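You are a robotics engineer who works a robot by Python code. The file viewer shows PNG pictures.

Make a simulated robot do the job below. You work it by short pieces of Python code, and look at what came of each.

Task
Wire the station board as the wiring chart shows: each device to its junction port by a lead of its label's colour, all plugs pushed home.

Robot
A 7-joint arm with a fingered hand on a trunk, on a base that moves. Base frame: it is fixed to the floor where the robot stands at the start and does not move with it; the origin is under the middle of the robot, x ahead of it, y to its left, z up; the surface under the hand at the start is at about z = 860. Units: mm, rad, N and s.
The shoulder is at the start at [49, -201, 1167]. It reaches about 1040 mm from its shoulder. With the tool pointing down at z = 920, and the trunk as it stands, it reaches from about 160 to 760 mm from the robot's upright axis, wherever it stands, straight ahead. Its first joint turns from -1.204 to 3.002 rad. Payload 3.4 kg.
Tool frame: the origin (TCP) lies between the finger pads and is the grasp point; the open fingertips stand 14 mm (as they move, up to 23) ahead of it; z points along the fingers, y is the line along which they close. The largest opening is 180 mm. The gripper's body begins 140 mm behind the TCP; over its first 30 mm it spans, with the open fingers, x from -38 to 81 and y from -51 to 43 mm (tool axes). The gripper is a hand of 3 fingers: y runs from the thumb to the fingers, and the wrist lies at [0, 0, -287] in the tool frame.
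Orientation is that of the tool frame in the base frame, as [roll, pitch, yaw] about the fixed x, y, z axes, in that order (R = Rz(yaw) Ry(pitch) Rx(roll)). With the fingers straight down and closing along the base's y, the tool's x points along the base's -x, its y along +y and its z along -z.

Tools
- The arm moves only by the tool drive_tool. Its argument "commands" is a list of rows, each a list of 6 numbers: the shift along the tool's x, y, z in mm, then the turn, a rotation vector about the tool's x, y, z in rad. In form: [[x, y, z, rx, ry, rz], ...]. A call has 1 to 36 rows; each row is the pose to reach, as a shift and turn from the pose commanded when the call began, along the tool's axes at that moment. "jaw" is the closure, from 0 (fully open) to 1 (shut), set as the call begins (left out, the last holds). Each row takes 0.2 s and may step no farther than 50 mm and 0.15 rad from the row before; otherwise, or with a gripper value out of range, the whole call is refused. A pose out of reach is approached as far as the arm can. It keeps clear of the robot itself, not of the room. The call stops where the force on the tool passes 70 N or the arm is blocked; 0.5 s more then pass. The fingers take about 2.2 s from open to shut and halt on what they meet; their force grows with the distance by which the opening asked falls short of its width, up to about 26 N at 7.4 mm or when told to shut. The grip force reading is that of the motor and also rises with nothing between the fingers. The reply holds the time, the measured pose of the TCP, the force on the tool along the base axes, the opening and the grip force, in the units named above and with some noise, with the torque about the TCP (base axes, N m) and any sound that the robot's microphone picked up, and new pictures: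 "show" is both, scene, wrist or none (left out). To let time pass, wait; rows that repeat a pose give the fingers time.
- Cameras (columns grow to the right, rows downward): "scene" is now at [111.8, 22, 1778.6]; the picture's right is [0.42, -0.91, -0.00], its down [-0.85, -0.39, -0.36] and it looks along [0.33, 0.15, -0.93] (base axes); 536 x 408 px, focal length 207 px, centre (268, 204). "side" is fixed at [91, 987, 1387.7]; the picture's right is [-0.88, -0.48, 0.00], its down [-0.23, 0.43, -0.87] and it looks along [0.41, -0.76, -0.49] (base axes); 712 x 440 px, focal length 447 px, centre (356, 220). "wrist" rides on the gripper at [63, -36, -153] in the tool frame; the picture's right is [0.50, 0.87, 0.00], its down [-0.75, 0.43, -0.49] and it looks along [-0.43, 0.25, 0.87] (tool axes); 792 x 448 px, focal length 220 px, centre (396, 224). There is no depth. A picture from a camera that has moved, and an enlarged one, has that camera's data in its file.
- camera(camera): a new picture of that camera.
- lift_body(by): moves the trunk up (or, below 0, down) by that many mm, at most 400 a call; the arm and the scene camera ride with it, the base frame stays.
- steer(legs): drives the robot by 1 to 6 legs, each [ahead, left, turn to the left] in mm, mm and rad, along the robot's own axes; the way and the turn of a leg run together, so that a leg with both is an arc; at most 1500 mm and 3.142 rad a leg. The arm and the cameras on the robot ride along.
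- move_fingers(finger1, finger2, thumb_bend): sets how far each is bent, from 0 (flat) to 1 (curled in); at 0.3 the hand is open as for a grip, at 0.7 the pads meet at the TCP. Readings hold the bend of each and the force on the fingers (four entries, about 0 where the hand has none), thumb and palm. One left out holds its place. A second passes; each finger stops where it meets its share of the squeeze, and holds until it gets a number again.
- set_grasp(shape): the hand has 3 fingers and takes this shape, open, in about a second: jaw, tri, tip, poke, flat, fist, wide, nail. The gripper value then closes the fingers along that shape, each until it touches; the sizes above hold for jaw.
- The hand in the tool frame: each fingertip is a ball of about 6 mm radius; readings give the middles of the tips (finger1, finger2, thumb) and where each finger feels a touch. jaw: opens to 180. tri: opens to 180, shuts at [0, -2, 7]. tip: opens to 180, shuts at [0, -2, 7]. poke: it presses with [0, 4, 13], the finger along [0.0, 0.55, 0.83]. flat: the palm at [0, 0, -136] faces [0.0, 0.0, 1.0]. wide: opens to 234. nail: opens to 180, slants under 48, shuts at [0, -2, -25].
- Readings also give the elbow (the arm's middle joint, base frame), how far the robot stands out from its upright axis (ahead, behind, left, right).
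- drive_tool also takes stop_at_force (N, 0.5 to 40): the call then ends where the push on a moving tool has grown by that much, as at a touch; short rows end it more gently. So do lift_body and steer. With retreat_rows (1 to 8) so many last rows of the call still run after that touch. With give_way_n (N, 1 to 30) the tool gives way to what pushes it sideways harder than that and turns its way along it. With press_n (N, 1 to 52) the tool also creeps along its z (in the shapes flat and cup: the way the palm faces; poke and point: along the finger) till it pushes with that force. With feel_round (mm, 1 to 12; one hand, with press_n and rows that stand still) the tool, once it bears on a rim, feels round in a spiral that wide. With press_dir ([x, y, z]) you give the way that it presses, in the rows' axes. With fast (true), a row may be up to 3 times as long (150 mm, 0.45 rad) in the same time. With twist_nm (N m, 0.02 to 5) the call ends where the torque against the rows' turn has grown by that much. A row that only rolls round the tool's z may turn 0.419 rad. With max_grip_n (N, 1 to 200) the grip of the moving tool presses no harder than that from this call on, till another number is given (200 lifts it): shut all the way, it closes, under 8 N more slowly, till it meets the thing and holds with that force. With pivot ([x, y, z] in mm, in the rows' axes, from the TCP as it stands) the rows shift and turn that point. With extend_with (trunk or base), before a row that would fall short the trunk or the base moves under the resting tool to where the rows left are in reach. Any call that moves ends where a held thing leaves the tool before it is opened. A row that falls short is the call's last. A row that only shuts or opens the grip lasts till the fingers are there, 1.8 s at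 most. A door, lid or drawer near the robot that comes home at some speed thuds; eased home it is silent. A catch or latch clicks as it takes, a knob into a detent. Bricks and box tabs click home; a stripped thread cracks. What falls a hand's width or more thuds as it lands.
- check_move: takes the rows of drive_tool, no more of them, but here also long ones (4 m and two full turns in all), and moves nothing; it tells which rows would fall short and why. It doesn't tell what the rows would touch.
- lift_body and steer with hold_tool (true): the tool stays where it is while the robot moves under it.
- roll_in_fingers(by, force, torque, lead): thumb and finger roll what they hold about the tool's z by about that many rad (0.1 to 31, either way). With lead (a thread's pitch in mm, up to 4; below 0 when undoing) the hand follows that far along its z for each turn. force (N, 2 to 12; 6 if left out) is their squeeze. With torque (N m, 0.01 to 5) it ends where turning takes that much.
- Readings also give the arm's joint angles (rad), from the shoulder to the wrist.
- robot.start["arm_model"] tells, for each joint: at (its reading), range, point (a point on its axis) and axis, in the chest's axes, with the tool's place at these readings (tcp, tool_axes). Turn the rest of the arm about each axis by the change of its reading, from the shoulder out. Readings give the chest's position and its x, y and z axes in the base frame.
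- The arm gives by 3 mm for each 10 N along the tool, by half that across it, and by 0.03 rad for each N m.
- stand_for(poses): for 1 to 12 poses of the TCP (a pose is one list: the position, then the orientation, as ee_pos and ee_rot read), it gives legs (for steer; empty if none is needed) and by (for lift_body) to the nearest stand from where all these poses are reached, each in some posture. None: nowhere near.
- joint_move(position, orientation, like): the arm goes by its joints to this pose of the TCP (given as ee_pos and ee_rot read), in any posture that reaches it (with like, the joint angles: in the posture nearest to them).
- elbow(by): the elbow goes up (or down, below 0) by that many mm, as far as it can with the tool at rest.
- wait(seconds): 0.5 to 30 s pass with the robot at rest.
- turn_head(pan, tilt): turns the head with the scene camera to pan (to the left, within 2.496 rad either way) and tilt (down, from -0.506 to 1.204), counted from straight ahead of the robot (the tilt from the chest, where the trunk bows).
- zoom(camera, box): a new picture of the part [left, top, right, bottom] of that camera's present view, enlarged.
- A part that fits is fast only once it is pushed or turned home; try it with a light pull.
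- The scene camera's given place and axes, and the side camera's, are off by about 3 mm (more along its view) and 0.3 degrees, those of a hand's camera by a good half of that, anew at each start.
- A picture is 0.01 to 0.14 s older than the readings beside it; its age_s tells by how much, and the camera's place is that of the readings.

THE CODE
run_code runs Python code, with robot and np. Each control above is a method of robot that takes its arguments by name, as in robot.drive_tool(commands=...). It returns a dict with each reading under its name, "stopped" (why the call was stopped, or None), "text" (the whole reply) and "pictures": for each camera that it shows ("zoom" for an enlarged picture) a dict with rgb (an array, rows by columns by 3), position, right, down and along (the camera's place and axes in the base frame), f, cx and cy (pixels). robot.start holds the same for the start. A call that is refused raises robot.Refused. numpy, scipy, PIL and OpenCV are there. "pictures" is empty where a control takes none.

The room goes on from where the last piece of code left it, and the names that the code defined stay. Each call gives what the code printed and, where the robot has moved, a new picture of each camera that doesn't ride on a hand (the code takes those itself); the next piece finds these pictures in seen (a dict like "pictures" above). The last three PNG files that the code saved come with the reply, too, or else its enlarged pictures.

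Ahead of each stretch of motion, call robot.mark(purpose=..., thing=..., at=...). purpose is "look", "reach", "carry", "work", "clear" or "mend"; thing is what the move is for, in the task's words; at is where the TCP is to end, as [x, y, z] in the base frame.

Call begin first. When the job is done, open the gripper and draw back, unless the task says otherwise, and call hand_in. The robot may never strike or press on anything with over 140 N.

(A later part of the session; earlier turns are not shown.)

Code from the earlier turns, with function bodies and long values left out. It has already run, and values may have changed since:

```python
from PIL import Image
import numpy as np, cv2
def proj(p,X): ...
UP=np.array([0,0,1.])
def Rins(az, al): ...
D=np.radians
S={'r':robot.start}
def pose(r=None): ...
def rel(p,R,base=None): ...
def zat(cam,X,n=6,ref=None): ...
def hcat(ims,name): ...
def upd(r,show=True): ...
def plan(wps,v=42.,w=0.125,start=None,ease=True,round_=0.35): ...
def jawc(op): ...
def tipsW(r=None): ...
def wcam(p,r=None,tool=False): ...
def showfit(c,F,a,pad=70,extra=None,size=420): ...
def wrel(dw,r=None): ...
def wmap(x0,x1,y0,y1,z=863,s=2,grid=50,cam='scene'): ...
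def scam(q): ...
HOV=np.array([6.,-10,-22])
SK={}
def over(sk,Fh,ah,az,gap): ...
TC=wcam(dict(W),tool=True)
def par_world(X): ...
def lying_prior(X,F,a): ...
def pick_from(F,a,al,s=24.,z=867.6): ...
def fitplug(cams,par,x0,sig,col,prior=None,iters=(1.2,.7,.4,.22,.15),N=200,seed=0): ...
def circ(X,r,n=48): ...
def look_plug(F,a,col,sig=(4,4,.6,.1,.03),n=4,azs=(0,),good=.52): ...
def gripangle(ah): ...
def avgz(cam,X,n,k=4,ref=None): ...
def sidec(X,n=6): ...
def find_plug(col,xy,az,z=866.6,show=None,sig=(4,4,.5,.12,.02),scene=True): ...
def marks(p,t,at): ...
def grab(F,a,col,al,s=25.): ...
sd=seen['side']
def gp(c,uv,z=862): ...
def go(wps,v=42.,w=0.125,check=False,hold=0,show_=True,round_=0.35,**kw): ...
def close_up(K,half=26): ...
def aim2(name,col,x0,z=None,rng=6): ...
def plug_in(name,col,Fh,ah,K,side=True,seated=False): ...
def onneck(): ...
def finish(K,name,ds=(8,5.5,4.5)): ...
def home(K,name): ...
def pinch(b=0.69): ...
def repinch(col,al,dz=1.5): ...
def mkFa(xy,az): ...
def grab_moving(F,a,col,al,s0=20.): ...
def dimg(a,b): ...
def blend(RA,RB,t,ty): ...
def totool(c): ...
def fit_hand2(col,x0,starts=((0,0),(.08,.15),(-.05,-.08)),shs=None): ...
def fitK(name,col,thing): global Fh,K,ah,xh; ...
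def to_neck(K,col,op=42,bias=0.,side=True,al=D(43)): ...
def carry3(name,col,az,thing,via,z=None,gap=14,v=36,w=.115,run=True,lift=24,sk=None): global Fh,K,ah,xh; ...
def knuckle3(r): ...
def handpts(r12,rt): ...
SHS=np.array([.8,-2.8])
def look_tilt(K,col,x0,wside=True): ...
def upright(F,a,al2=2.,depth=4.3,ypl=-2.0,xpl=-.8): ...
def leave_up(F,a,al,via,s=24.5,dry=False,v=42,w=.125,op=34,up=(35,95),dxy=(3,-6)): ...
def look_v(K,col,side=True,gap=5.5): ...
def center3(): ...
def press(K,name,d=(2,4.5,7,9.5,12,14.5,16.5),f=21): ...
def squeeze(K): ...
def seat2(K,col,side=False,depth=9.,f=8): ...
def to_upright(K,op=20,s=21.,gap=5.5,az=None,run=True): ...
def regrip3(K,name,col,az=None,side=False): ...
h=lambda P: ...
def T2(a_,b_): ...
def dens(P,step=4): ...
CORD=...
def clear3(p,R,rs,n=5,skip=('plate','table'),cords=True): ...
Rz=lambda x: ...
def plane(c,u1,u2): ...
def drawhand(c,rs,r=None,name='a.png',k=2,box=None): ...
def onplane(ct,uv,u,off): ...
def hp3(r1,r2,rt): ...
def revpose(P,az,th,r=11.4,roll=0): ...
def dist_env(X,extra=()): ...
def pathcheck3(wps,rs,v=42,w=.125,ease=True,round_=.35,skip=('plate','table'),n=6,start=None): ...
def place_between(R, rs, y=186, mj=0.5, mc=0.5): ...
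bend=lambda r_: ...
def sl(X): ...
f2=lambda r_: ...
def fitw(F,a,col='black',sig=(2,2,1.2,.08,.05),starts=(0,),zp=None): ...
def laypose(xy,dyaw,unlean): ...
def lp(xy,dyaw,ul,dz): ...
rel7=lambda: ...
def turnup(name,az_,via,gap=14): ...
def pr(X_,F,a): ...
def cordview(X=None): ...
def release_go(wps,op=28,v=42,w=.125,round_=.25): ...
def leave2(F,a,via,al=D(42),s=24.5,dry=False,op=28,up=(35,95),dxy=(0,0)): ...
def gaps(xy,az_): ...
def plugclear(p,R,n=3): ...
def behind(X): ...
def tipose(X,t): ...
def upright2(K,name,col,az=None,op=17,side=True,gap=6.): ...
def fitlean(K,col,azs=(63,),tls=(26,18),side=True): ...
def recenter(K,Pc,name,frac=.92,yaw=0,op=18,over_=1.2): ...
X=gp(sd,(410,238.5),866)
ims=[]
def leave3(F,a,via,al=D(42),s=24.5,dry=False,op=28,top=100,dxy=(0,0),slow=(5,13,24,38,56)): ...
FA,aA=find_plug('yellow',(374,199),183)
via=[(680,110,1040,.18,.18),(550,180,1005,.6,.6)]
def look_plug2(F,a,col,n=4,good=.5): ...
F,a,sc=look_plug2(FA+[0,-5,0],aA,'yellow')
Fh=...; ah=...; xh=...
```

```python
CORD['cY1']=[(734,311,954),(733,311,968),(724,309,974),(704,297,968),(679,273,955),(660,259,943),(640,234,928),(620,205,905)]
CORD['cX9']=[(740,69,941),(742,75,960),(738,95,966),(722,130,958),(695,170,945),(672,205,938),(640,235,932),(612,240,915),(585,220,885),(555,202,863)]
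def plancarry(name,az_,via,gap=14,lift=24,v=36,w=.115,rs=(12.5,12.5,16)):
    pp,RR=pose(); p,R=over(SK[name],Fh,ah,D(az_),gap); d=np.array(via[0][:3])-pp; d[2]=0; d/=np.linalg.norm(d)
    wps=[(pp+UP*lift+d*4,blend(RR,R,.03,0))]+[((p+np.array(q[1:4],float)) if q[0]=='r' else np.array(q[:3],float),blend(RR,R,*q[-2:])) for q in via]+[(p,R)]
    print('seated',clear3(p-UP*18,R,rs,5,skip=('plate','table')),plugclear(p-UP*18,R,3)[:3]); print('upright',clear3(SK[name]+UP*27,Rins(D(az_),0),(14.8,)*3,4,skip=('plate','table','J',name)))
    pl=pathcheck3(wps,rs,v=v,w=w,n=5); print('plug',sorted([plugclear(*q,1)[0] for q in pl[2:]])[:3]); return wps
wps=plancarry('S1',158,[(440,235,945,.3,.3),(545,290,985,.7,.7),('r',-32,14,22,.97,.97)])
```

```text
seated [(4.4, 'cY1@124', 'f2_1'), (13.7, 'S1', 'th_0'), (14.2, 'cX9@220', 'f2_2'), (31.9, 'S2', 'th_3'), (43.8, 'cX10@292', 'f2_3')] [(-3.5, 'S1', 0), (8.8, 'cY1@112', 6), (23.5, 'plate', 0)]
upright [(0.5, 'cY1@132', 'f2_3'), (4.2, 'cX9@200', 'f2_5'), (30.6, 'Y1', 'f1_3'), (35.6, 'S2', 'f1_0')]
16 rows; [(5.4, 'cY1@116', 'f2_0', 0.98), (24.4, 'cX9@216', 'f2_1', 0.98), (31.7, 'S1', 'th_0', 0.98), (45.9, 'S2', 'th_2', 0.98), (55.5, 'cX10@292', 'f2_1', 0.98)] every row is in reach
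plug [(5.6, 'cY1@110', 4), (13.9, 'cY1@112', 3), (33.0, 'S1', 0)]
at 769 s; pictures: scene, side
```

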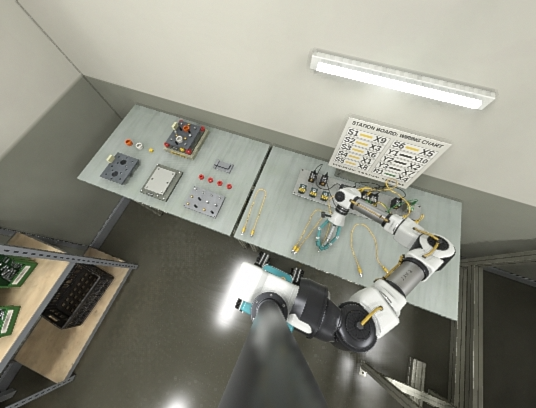

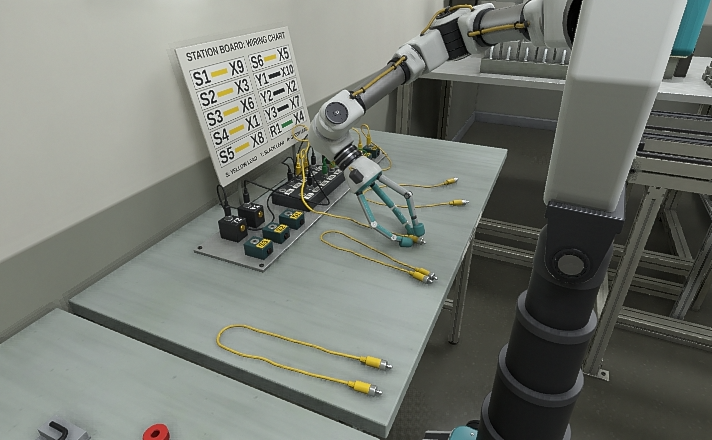

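```python
print([w[0].round(0) for w in wps], pose()[0])
marks('carry','yellow lead plug to S1',wps[-1][0])
r=go(wps,v=36,w=.115); print(gripangle(ah))
xh,Fh,ah,K=aim2('S1','yellow',xh)
```

```text
[array([386., 198., 902.]), array([440., 235., 945.]), array([545., 290., 985.]), array([611., 290., 970.]), array([643., 276., 948.])] [382.3 195.3 878. ]
t 772.9 stop: None | p [642.4, 275.4, 948.7] F [-0.6, 0.0, 0.2] M [-0.01, -0.01, 0.0] open 9.6 grip 5.2 
   ff [5.3, 5.4, 0.0, 0.0, 0.0, 0.0] tips [[11.0, 6.4, 8.8], [-11.0, 6.1, 9.3], [0.2, -16.2, 6.2]] q [1.587, 0.407, -2.157, 2.121, 0.688, -1.539, 2.33]
   >> ['touch: [[7.2, 6.3, 9.9], [-7.1, 6.3, 9.4], -]', "joints allow a turn about the tool's z of: [2.269, -5.585]", 'stops so far: 1']
(6.3, 22.0)
hand fit [([-0.4, 5.4, 11.6], [-2.4, 38.0], [-1.8, -15.2, 37.9], 0.387), ([-0.4, 5.7, 11.0], [-1.3, 40.9], [-1.1, -16.2, 36.3], 0.381)]
ring [654.13 270.87 895.5 ] 1.01 refined [653.97 270.9  895.5 ] radius 8.96 n 19 -> dz 1.7
tip-socket [-0.64 -2.23 14.42] axis [-0.02  0.06  1.  ]
at 773 s; pictures: scene, side, a.png
```

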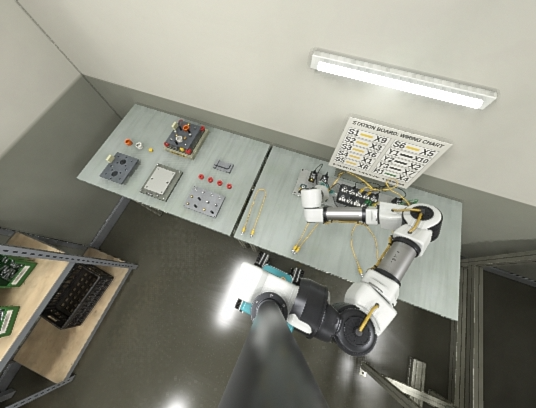

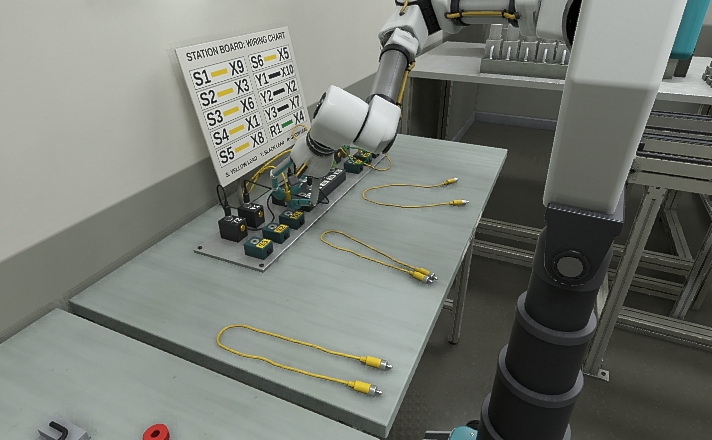

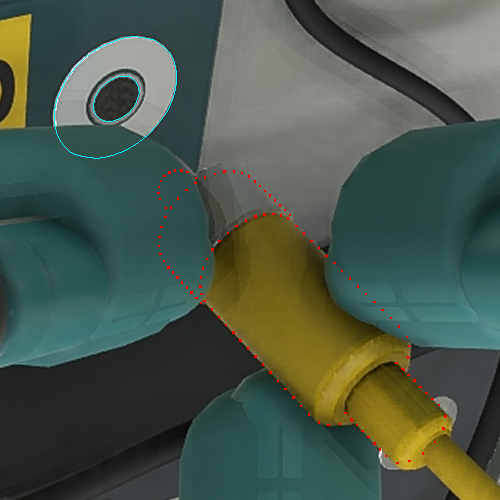

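```python
xh2,Fh2,ah2=fit_hand2('yellow',xh)
pp,RR=pose(); print(pp+RR@(Fh2-9.5*ah2)-K, RR@ah2)
```

```text
[-0.4  7.8  9. ] [-9.7 22.1] [-0.6 -3.4] tip [-6.  -4.6 39.6] sc 0.762
[ 0.1 11.   4.5] [-2.5 37.8] [-0.4 -4.8] tip [-1.4 -9.5 31. ] sc 0.667
[-0.1 10.5  2.1] [-2.2 30.8] [-0.2 -3.1] tip [-1.4 -6.7 30.9] sc 0.664
[ 6.32 -9.57 20.03] [-0.22  0.28  0.94]
at 773 s; pictures: a.png
```

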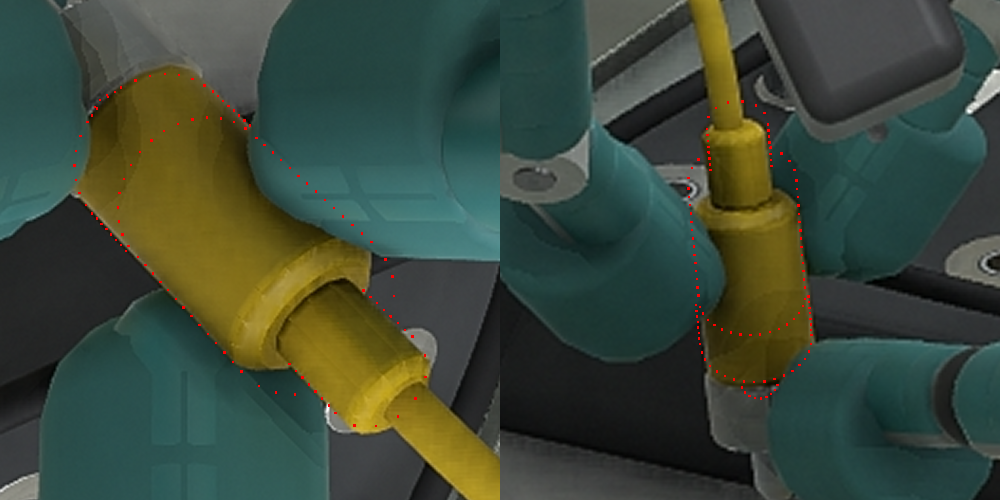

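```python
pp,RR=pose(); cs=zat('side',pp+RR@(Fh+10*ah),6,ref=sd)
cs['rgb']=(255*(cs['rgb']/255.)**.7).astype(np.uint8)
Fw=pp+RR@Fh+SHS[0]*np.array(cs['right'])+SHS[1]*np.array(cs['down'])
cw=wcam(avgz('wrist',Fh+10*ah,4,k=2,ref=TC)); cw['rgb']=(255*(cw['rgb']/255.)**.7).astype(np.uint8)
print(SHS)
hcat([showfit(cs,Fw,RR@ah,size=700,pad=80,extra=[proj(cs,circ(K+SHS[0]*np.array(cs['right'])+SHS[1]*np.array(cs['down']),8.85))]),showfit(cw,pp+RR@Fh,RR@ah,size=700,pad=80)],'a.png')
```

```text
[ 0.8 -2.8]
at 773 s; pictures: a.png
```

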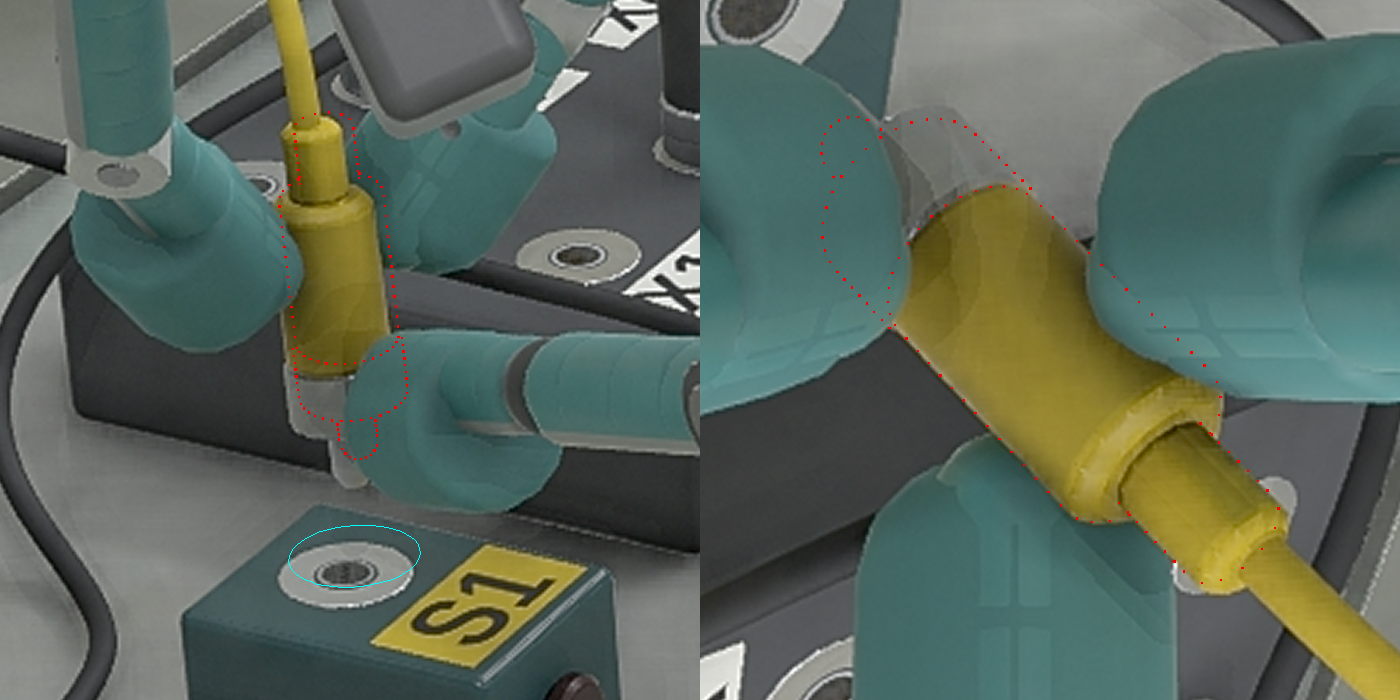

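```python
ok,F,a=seat2(K,'yellow',side=True); print(ok)
```

```text
t 775.1 stop: None | p [643.6, 277.0, 928.0] F [0.3, -1.6, 5.0] M [-0.04, -0.05, -0.01] open 11.6 grip 5.5 
   ff [5.6, 6.1, 0.0, 0.0, 0.0, 0.0] tips [[11.6, 7.9, 8.8], [-11.2, 8.9, 8.5], [0.2, -16.2, 6.2]] q [1.543, 0.436, -2.161, 2.101, 0.628, -1.484, 2.342]
   >> ['touch: [[7.4, 8.6, 8.3], [-6.3, 8.5, 8.7], -]', "joints allow a turn about the tool's z of: [2.269, -5.585]", 'stops so far: 1']
tip-socket (rigid) [ 0.43  1.54 -6.63]
  off [0.4 0.7] gap 5.3 tilt [ 5.5 -1.6] neck-K [ 4.5 -0.6 43.1] sc 0.804
grip (0.3, 22.8)
True
at 775 s; pictures: scene, side, a.png
```

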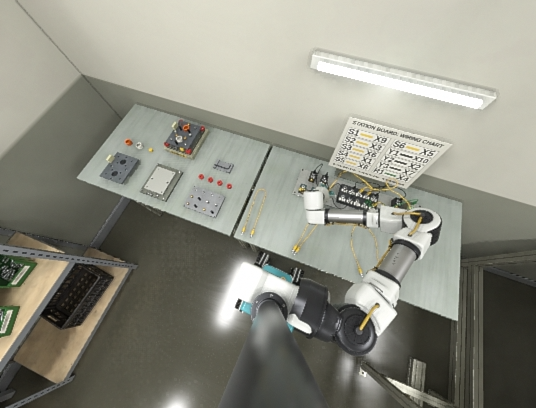

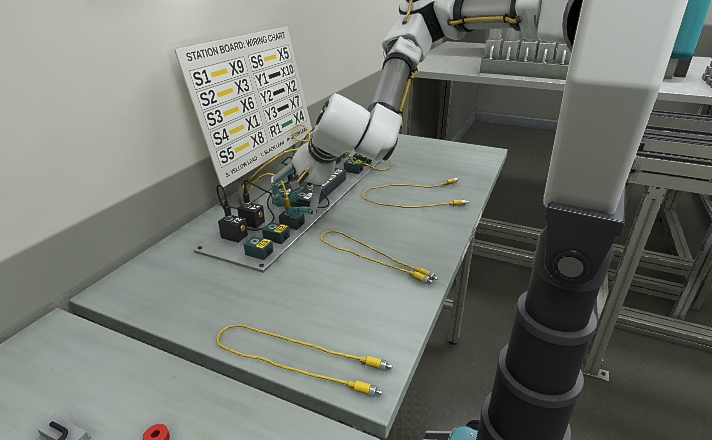

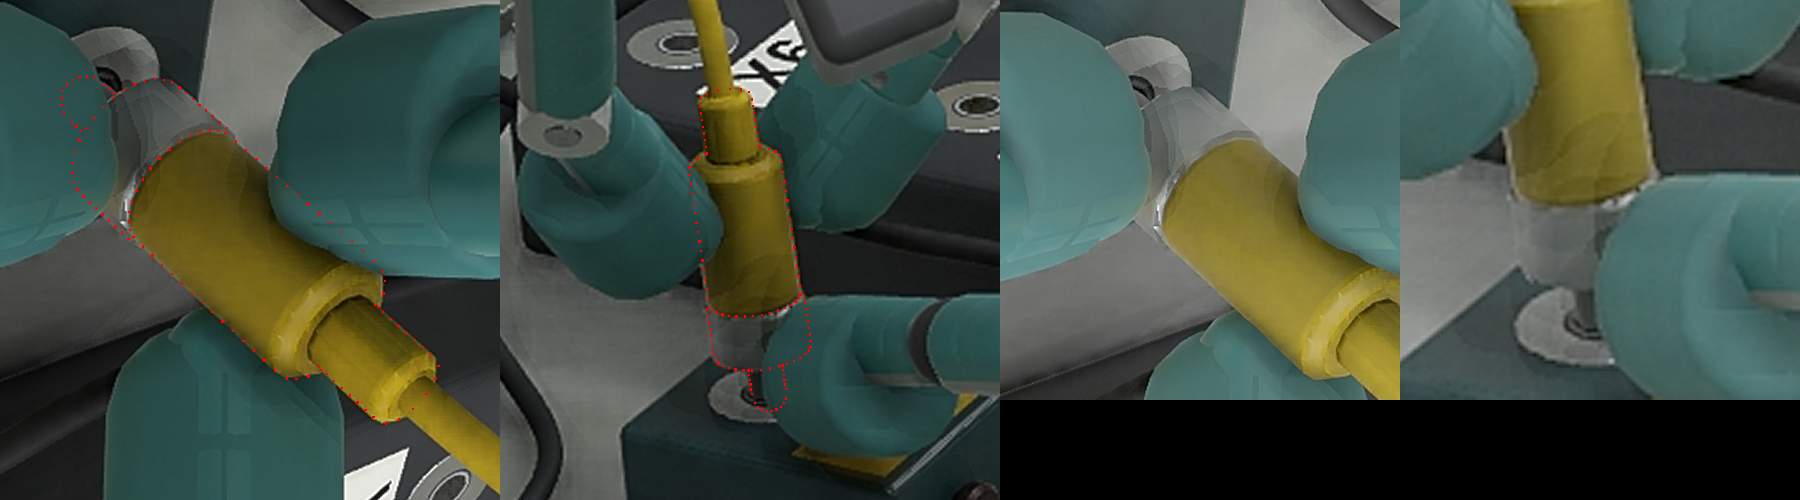

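```python
res=upright2(K,'S1','yellow',az=D(158))
```

```text
every row is in reach [(13.7, 'S1', 'th_0'), (16.3, 'S1', 'th_0')] [(-2.6, 'cY1@124', 'f2_2'), (10.2, 'cX9@208', 'f2_3'), (25.2, 'S1', 'f1_0'), (37.0, 'Y1', 'f1_2')]
t 777.3 stop: None | p [652.7, 271.0, 929.9] F [-0.2, -0.3, 0.0] M [0.0, 0.03, 0.0] open 18.0 grip 0.0 
   ff [0.1, 0.0, 0.1, 0.0, 0.1, 0.0] tips [[13.2, 6.7, 7.5], [-12.7, 7.9, 8.0], [0.0, -13.7, 6.2]] q [1.599, 0.487, -1.901, 1.71, 1.553, -1.251, 1.607]
   >> ["joints allow a turn about the tool's z of: [1.396, -4.538]", 'stops so far: 1']
  off [-1.3  0.8] gap 5.2 tilt [ 4.6 -4.2] neck-K [ 2.2 -2.4 43. ] sc 0.831
  off [-0.6 -1.2] gap 4.1 tilt [-1.6 20.1] neck-K [-1.8 12.7 39.7] sc 0.706
axis at tips (tool) [-0.3  2.7  8.3]
at 777 s; pictures: scene, side, a.png
```

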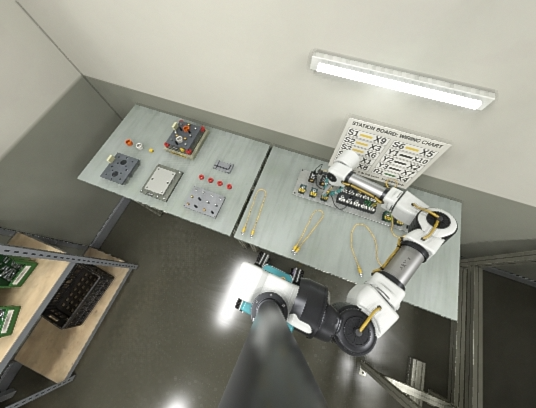

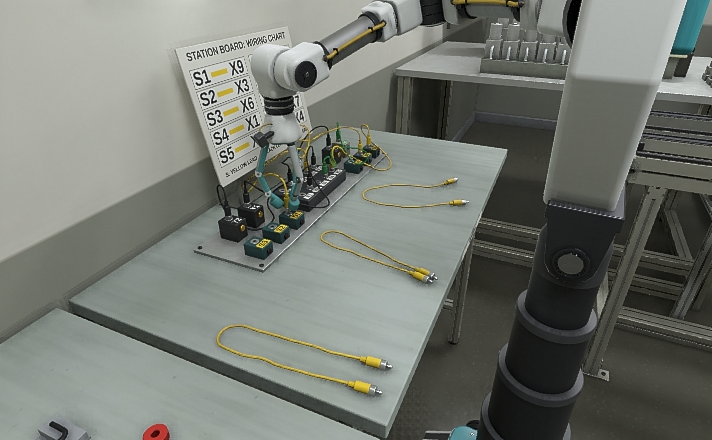

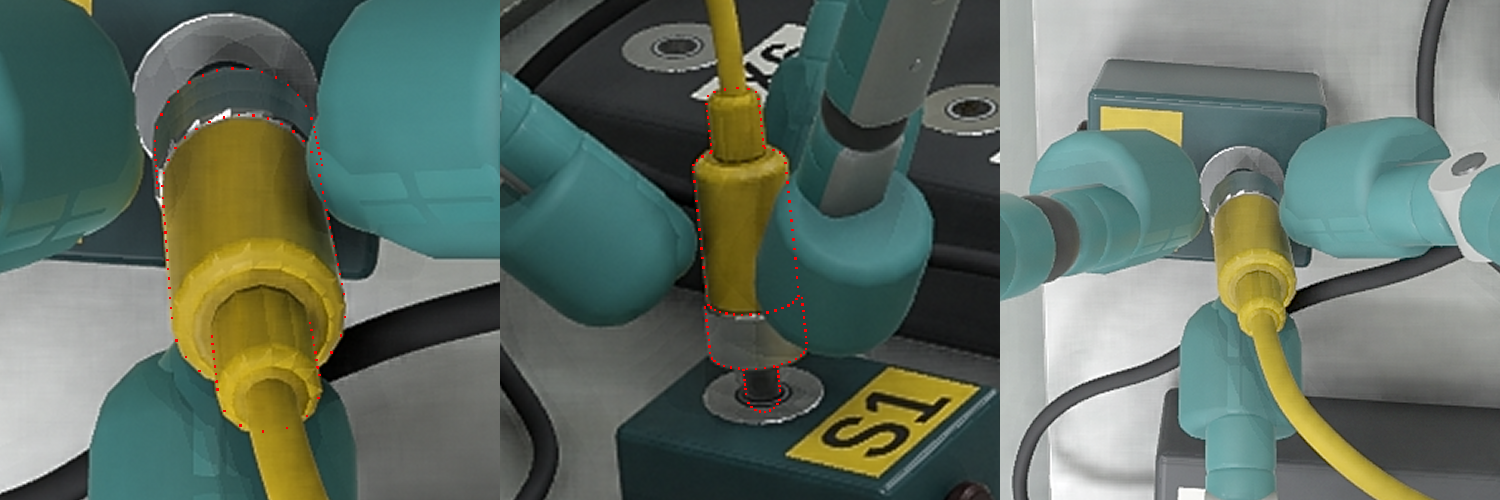

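```python
r=upd(robot.drive_tool(commands=[wrel([0,0,0])],jaw=1.0,max_grip_n=22))
c,rad=center3(); print(c,rad)
if rad>9 and min(r['finger_forces'][:2] if 'finger_forces' in r else [1])>0:
    marks('work','press plug home in S1',pose()[0]-UP*7)
    sn=press(K,'S1')
    hcat(close_up(K,20),'c.png')
    cw,cs=cordview()
```

```text
t 778.6 stop: None | p [653.0, 270.9, 929.4] F [-0.1, 0.2, 0.5] M [-0.02, -0.02, -0.01] open 10.3 grip 22.3 
   ff [21.8, 19.0, 0.0, 0.0, 20.2, 0.1] tips [[9.8, 6.1, 6.2], [-10.1, 3.5, 7.6], [0.2, -6.6, 4.7]] q [1.599, 0.487, -1.901, 1.71, 1.552, -1.251, 1.607]
   >> ['mean force: [0.11, 0.43, 0.17]', 'touch: [[6.7, 5.1, 7.3], [-6.3, 4.1, 7.2], [-0.3, -4.1, 5.3]]', "joints allow a turn about the tool's z of: [1.396, -4.538]", 'stops so far: 1']
[0.02 3.52] 10.117756610068009
centre [0.  3.5] r 10.1 to socket [-2.1  1.2  0. ]
t 780.2 stop: stopped in row 6: the held thing left the tool; the commanded pose is now the measured one | p [649.6, 270.6, 919.7] F [0.0, -0.6, -0.6] M [0.0, -0.03, 0.03] open 0.0 grip 22.0 
   ff [0.0, 0.0, 0.0, 0.1, 0.0, 0.0] tips [[-24.9, -1.6, -5.7], [9.7, -17.8, -2.3], [0.8, 12.1, -1.0]] q [1.583, 0.483, -1.906, 1.71, 1.536, -1.243, 1.614]
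   >> ["joints allow a turn about the tool's z of: [1.396, -4.538]", 'stops so far: 1', 'stopped in row 6: the held thing left the tool; the commanded pose is now the measured one']
S1 NO SNAP
at 781 s; pictures: scene, side, c.png, a.png, b.png
```

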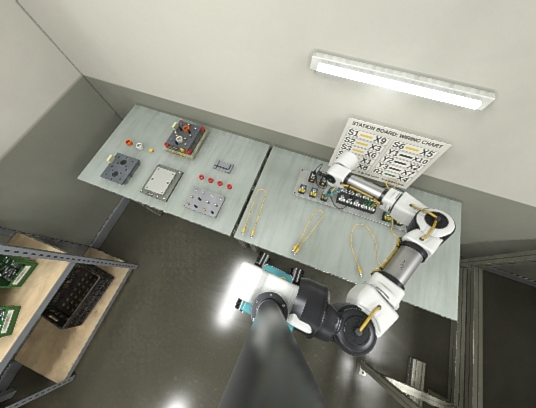

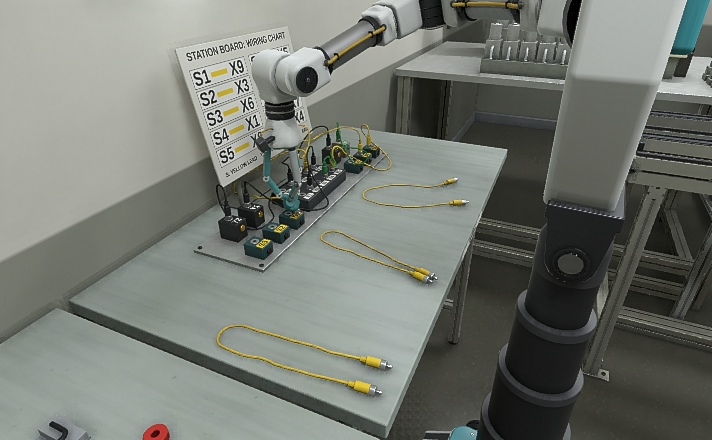

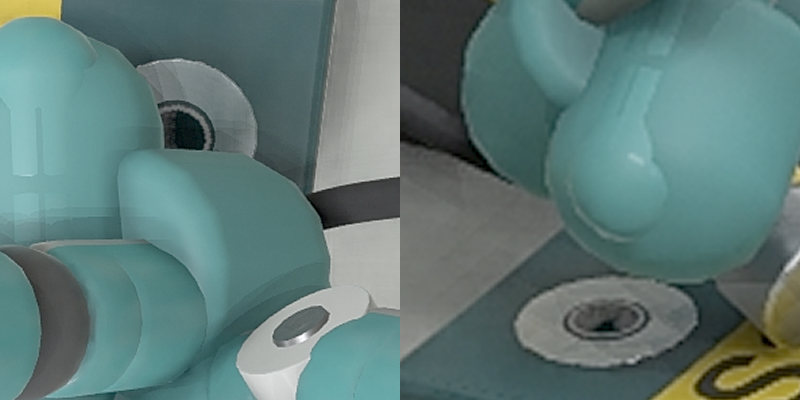

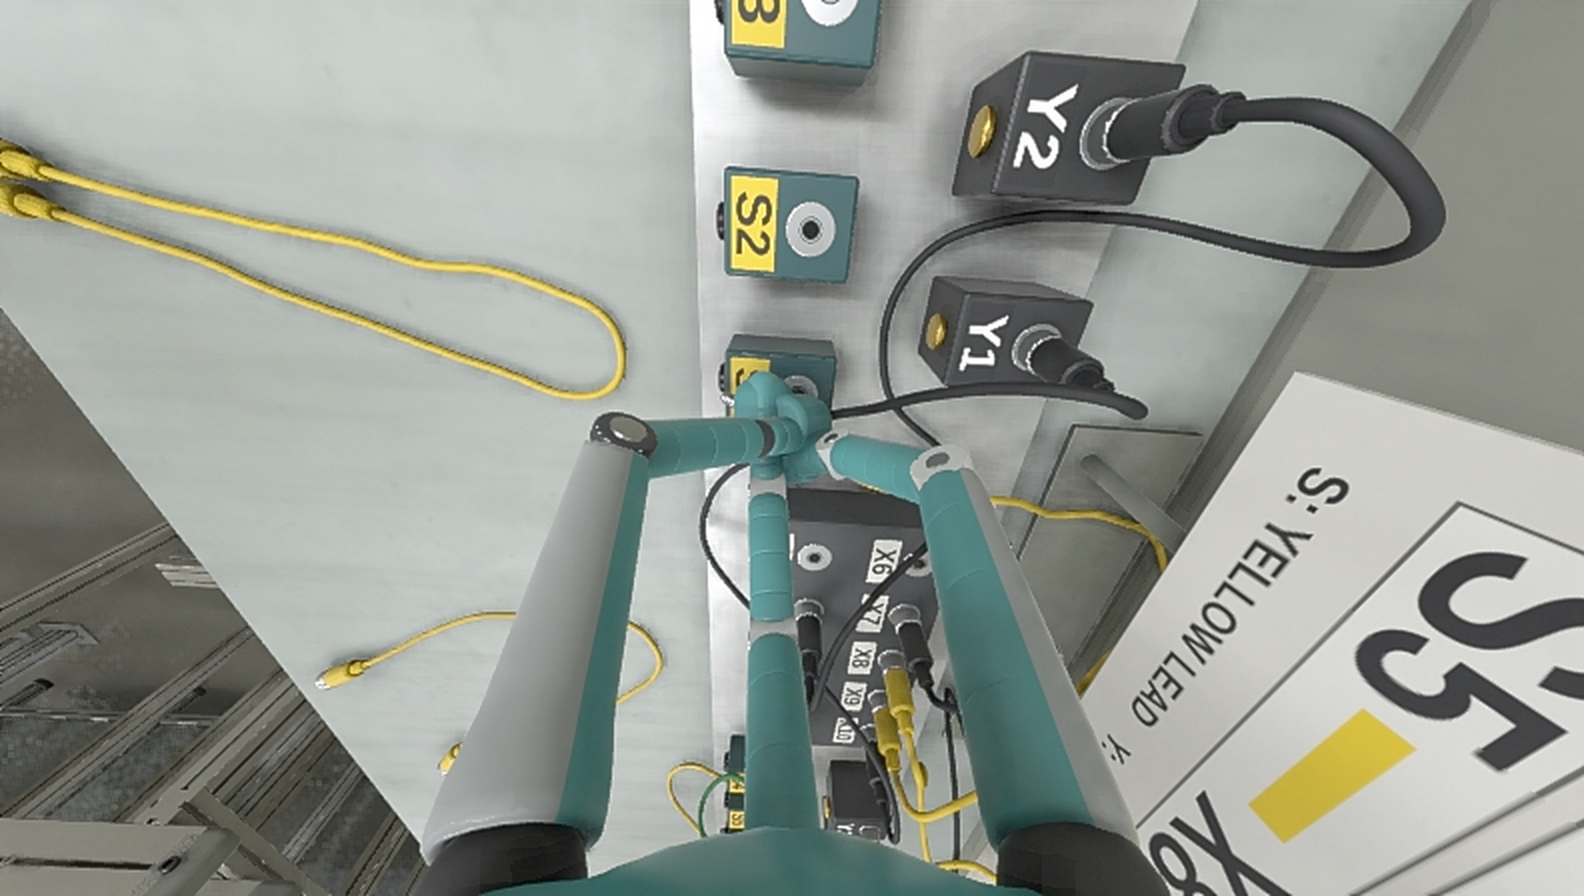

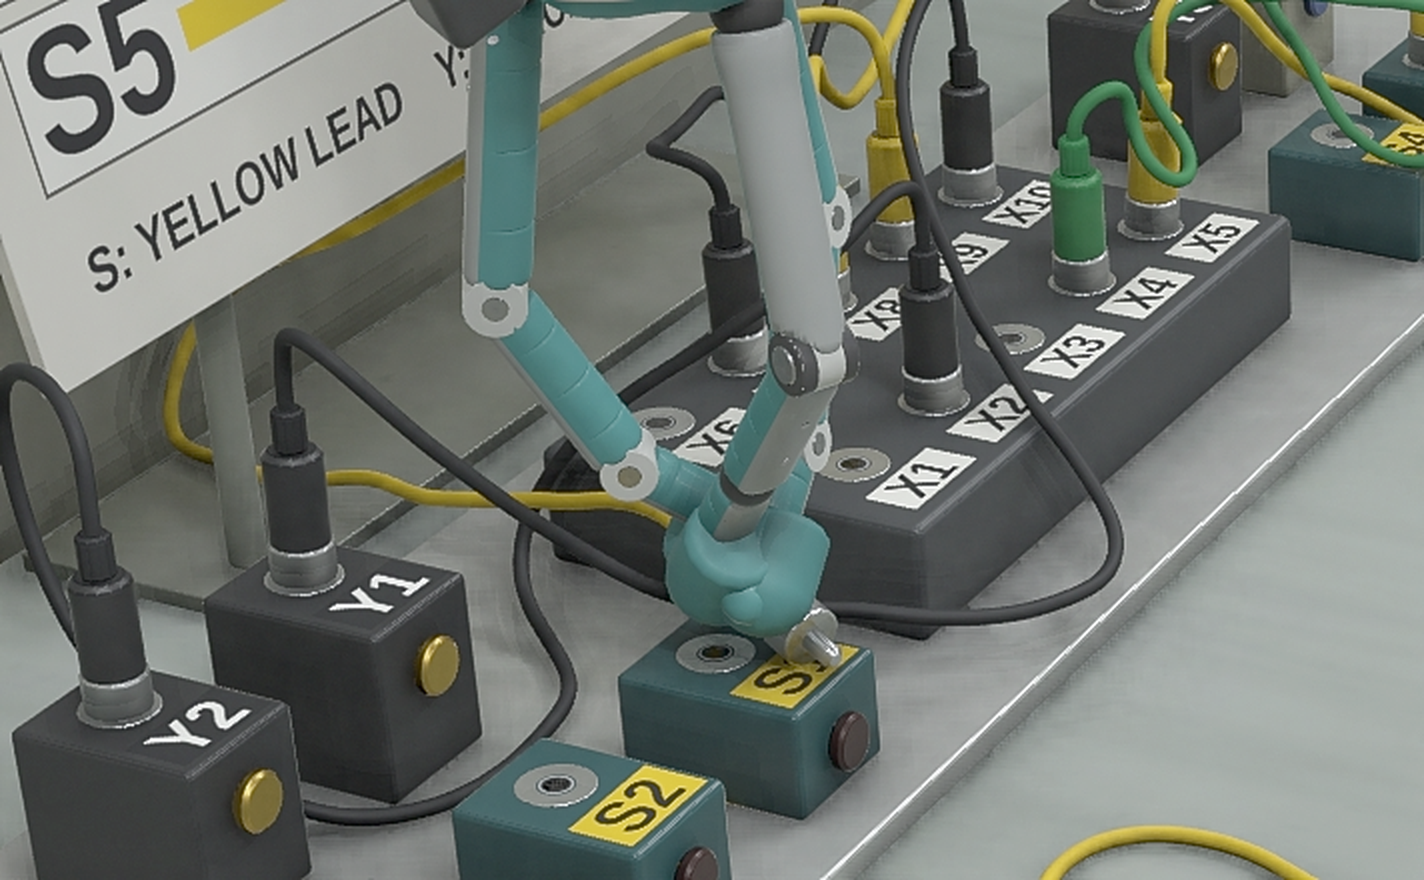

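```python
X=np.array([645,255,903.])
cs=sidec(X,6); pp,RR=pose()
cw=wcam(zat('wrist',RR.T@(X-pp),3,ref=TC))
sc_=scam(zat('scene',X,6))
def G(c,g=.7,sz=None):
    im=Image.fromarray((255*(np.asarray(c['rgb'])/255.)**g).astype(np.uint8))
    return im if sz is None else im.resize((int(im.width*sz),int(im.height*sz)),Image.LANCZOS)
G(cs,sz=2).save('a.png'); G(cw,sz=1.6).save('b.png'); G(sc_,sz=2).save('c.png')
print(tipsW().round(1)); print(S['r']['text'])
```

```text
[[638.9 248.1 925.4]
 [636.8 286.2 922.2]
 [661.1 266.8 920.6]]
time: 780.2
ee_pos: [649.6, 270.6, 919.7]
ee_rot: [-3.13, -0.001, 1.187]
force: [0.0, -0.6, -0.6]
moment: [0.0, -0.03, 0.03]
opening: 0.0
grip_force: 22.0
shape: jaw
bend: [0.79, 0.77, 0.78]
finger forces: [0.0, 0.0, 0.0, 0.1, 0.0, 0.0]
fingertips: [[-24.9, -1.6, -5.7], [9.7, -17.8, -2.3], [0.8, 12.1, -1.0]]
joint angles: [1.583, 0.483, -1.906, 1.71, 1.536, -1.243, 1.614]
elbow: [442.4, -7.5, 1326.5]
joints allow a turn about the tool's z of: [1.396, -4.538]
trunk travel left (down, up): [-440.0, 102.0]
robot x, y, heading: [70.2, 343.7, 0.002]
stands out: [631.0, 267.0, 263.0, 435.0]
chest position: [76.2, 338.7, 1334.9]
chest axes: [[1.0, 0.0001, -0.0092], [0.0, 1.0, 0.0033], [0.0092, -0.0033, 1.0]]
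head pan, tilt: [0.429, 1.201]
stops so far: 1
stopped in row 6: the held thing left the tool; the commanded pose is now the measured one
at 781 s; pictures: a.png, b.png, c.png
```

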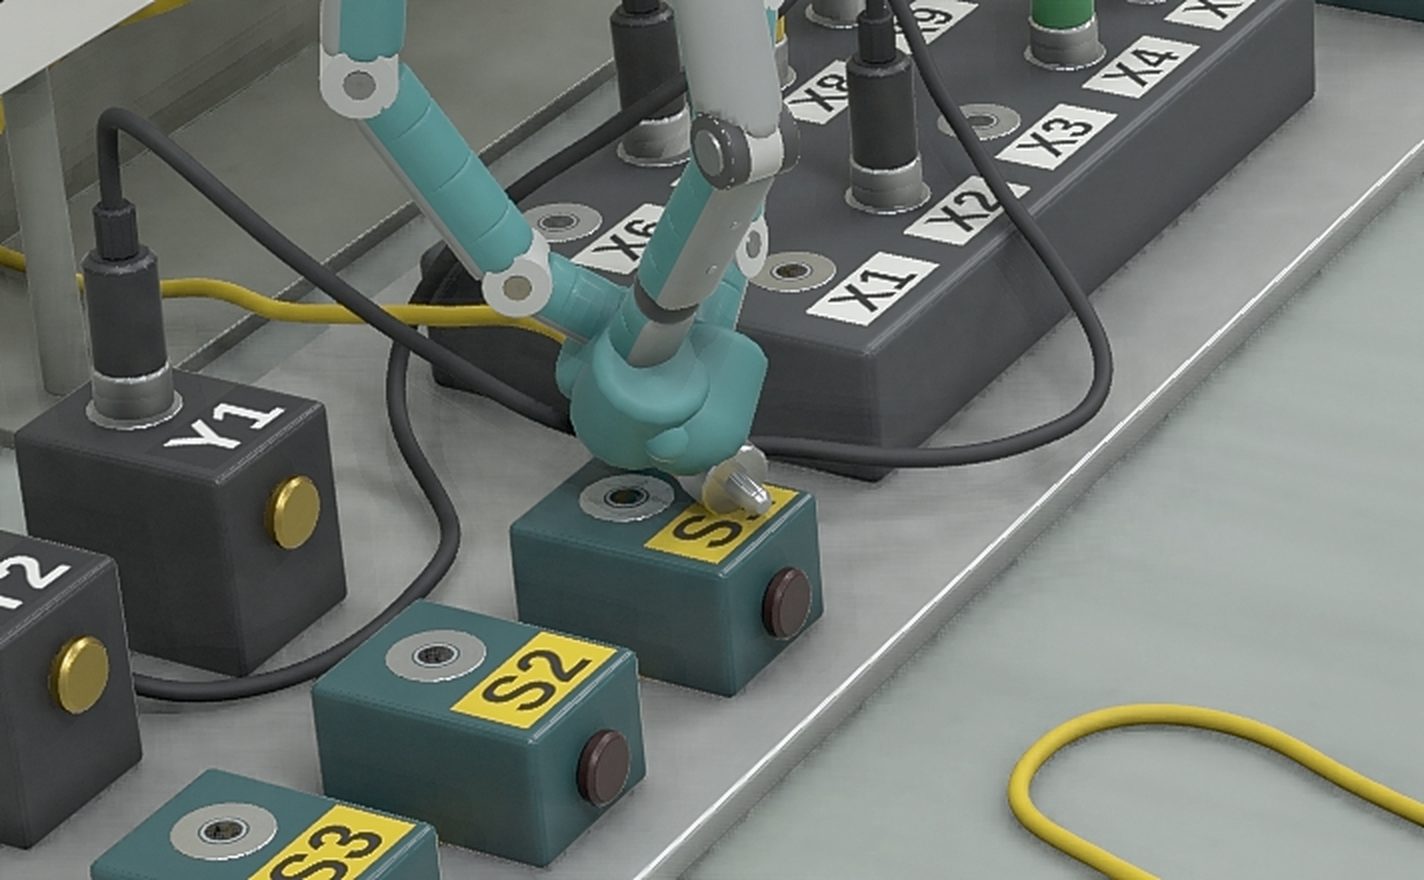

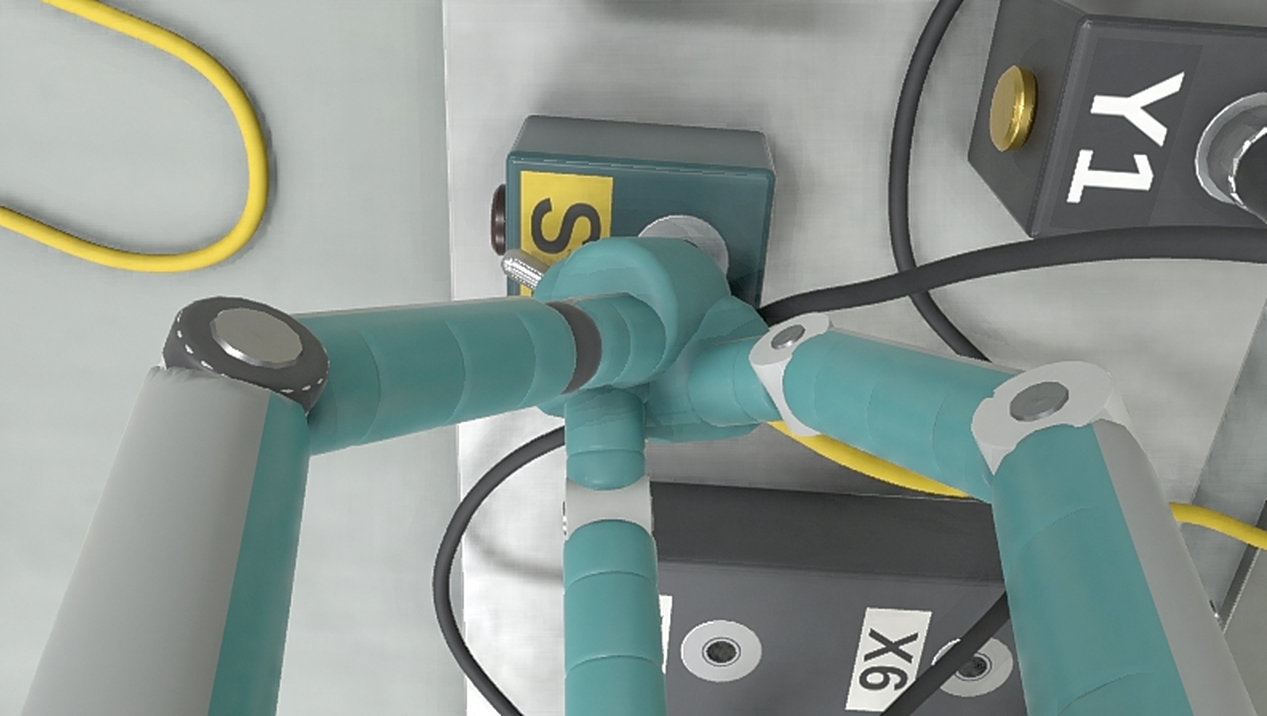

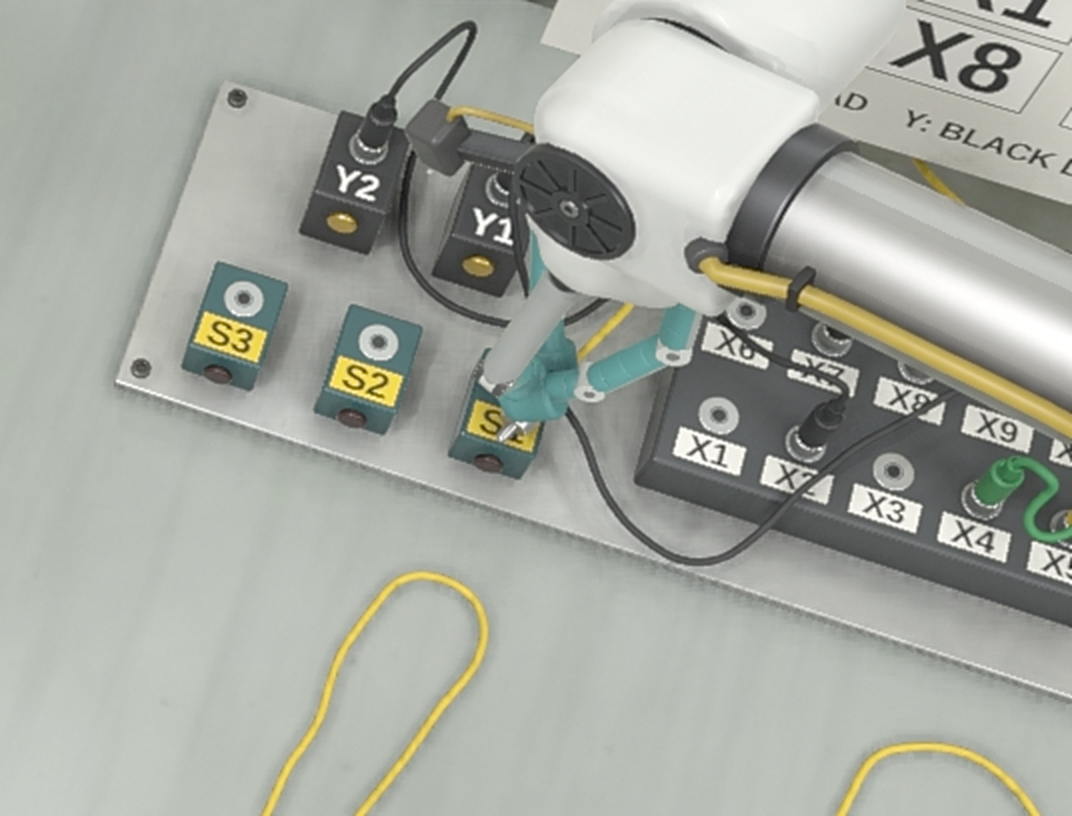

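```python
pp,RR=pose()
marks('mend','dropped yellow plug on S1',pp+UP*55)
r=upd(robot.drive_tool(commands=[wrel(UP*k) for k in (2,6,12,20)]))
r=upd(robot.drive_tool(commands=[wrel(UP*k) for k in (8,17,26,32,35)],jaw=jawc(28),max_grip_n=10))
X=np.array([650,255,900.])
cs=sidec(X,6); pp,RR=pose()
cw=wcam(zat('wrist',RR.T@(X-pp),3,ref=TC))
G(cs,sz=2).save('a.png'); G(cw,sz=1.6).save('b.png')
```

```text
t 782.3 stop: None | p [649.7, 272.3, 940.9] F [0.4, -0.8, -0.7] M [-0.01, -0.02, 0.0] open 0.0 grip 21.7 
   ff [0.0, 0.0, 0.0, 0.0, 0.0, 0.1] tips [[-14.9, 2.1, 2.0], [0.2, -12.6, 4.4], [0.2, 5.4, 3.9]] q [1.609, 0.494, -1.885, 1.73, 1.559, -1.271, 1.616]
   >> ["joints allow a turn about the tool's z of: [1.396, -4.538]", 'stops so far: 1']
t 783.7 stop: None | p [650.2, 272.2, 974.9] F [0.0, -0.2, -0.3] M [0.03, 0.01, 0.02] open 27.6 grip 0.1 
   ff [0.1, 0.0, 0.0, 0.0, 0.0, 0.1] tips [[18.1, 9.8, 6.7], [-18.0, 9.3, 7.0], [0.0, -20.4, 7.2]] q [1.651, 0.506, -1.848, 1.751, 1.599, -1.323, 1.614]
   >> ["joints allow a turn about the tool's z of: [1.396, -4.538]", 'stops so far: 1']
at 784 s; pictures: scene, side, a.png, b.png
```

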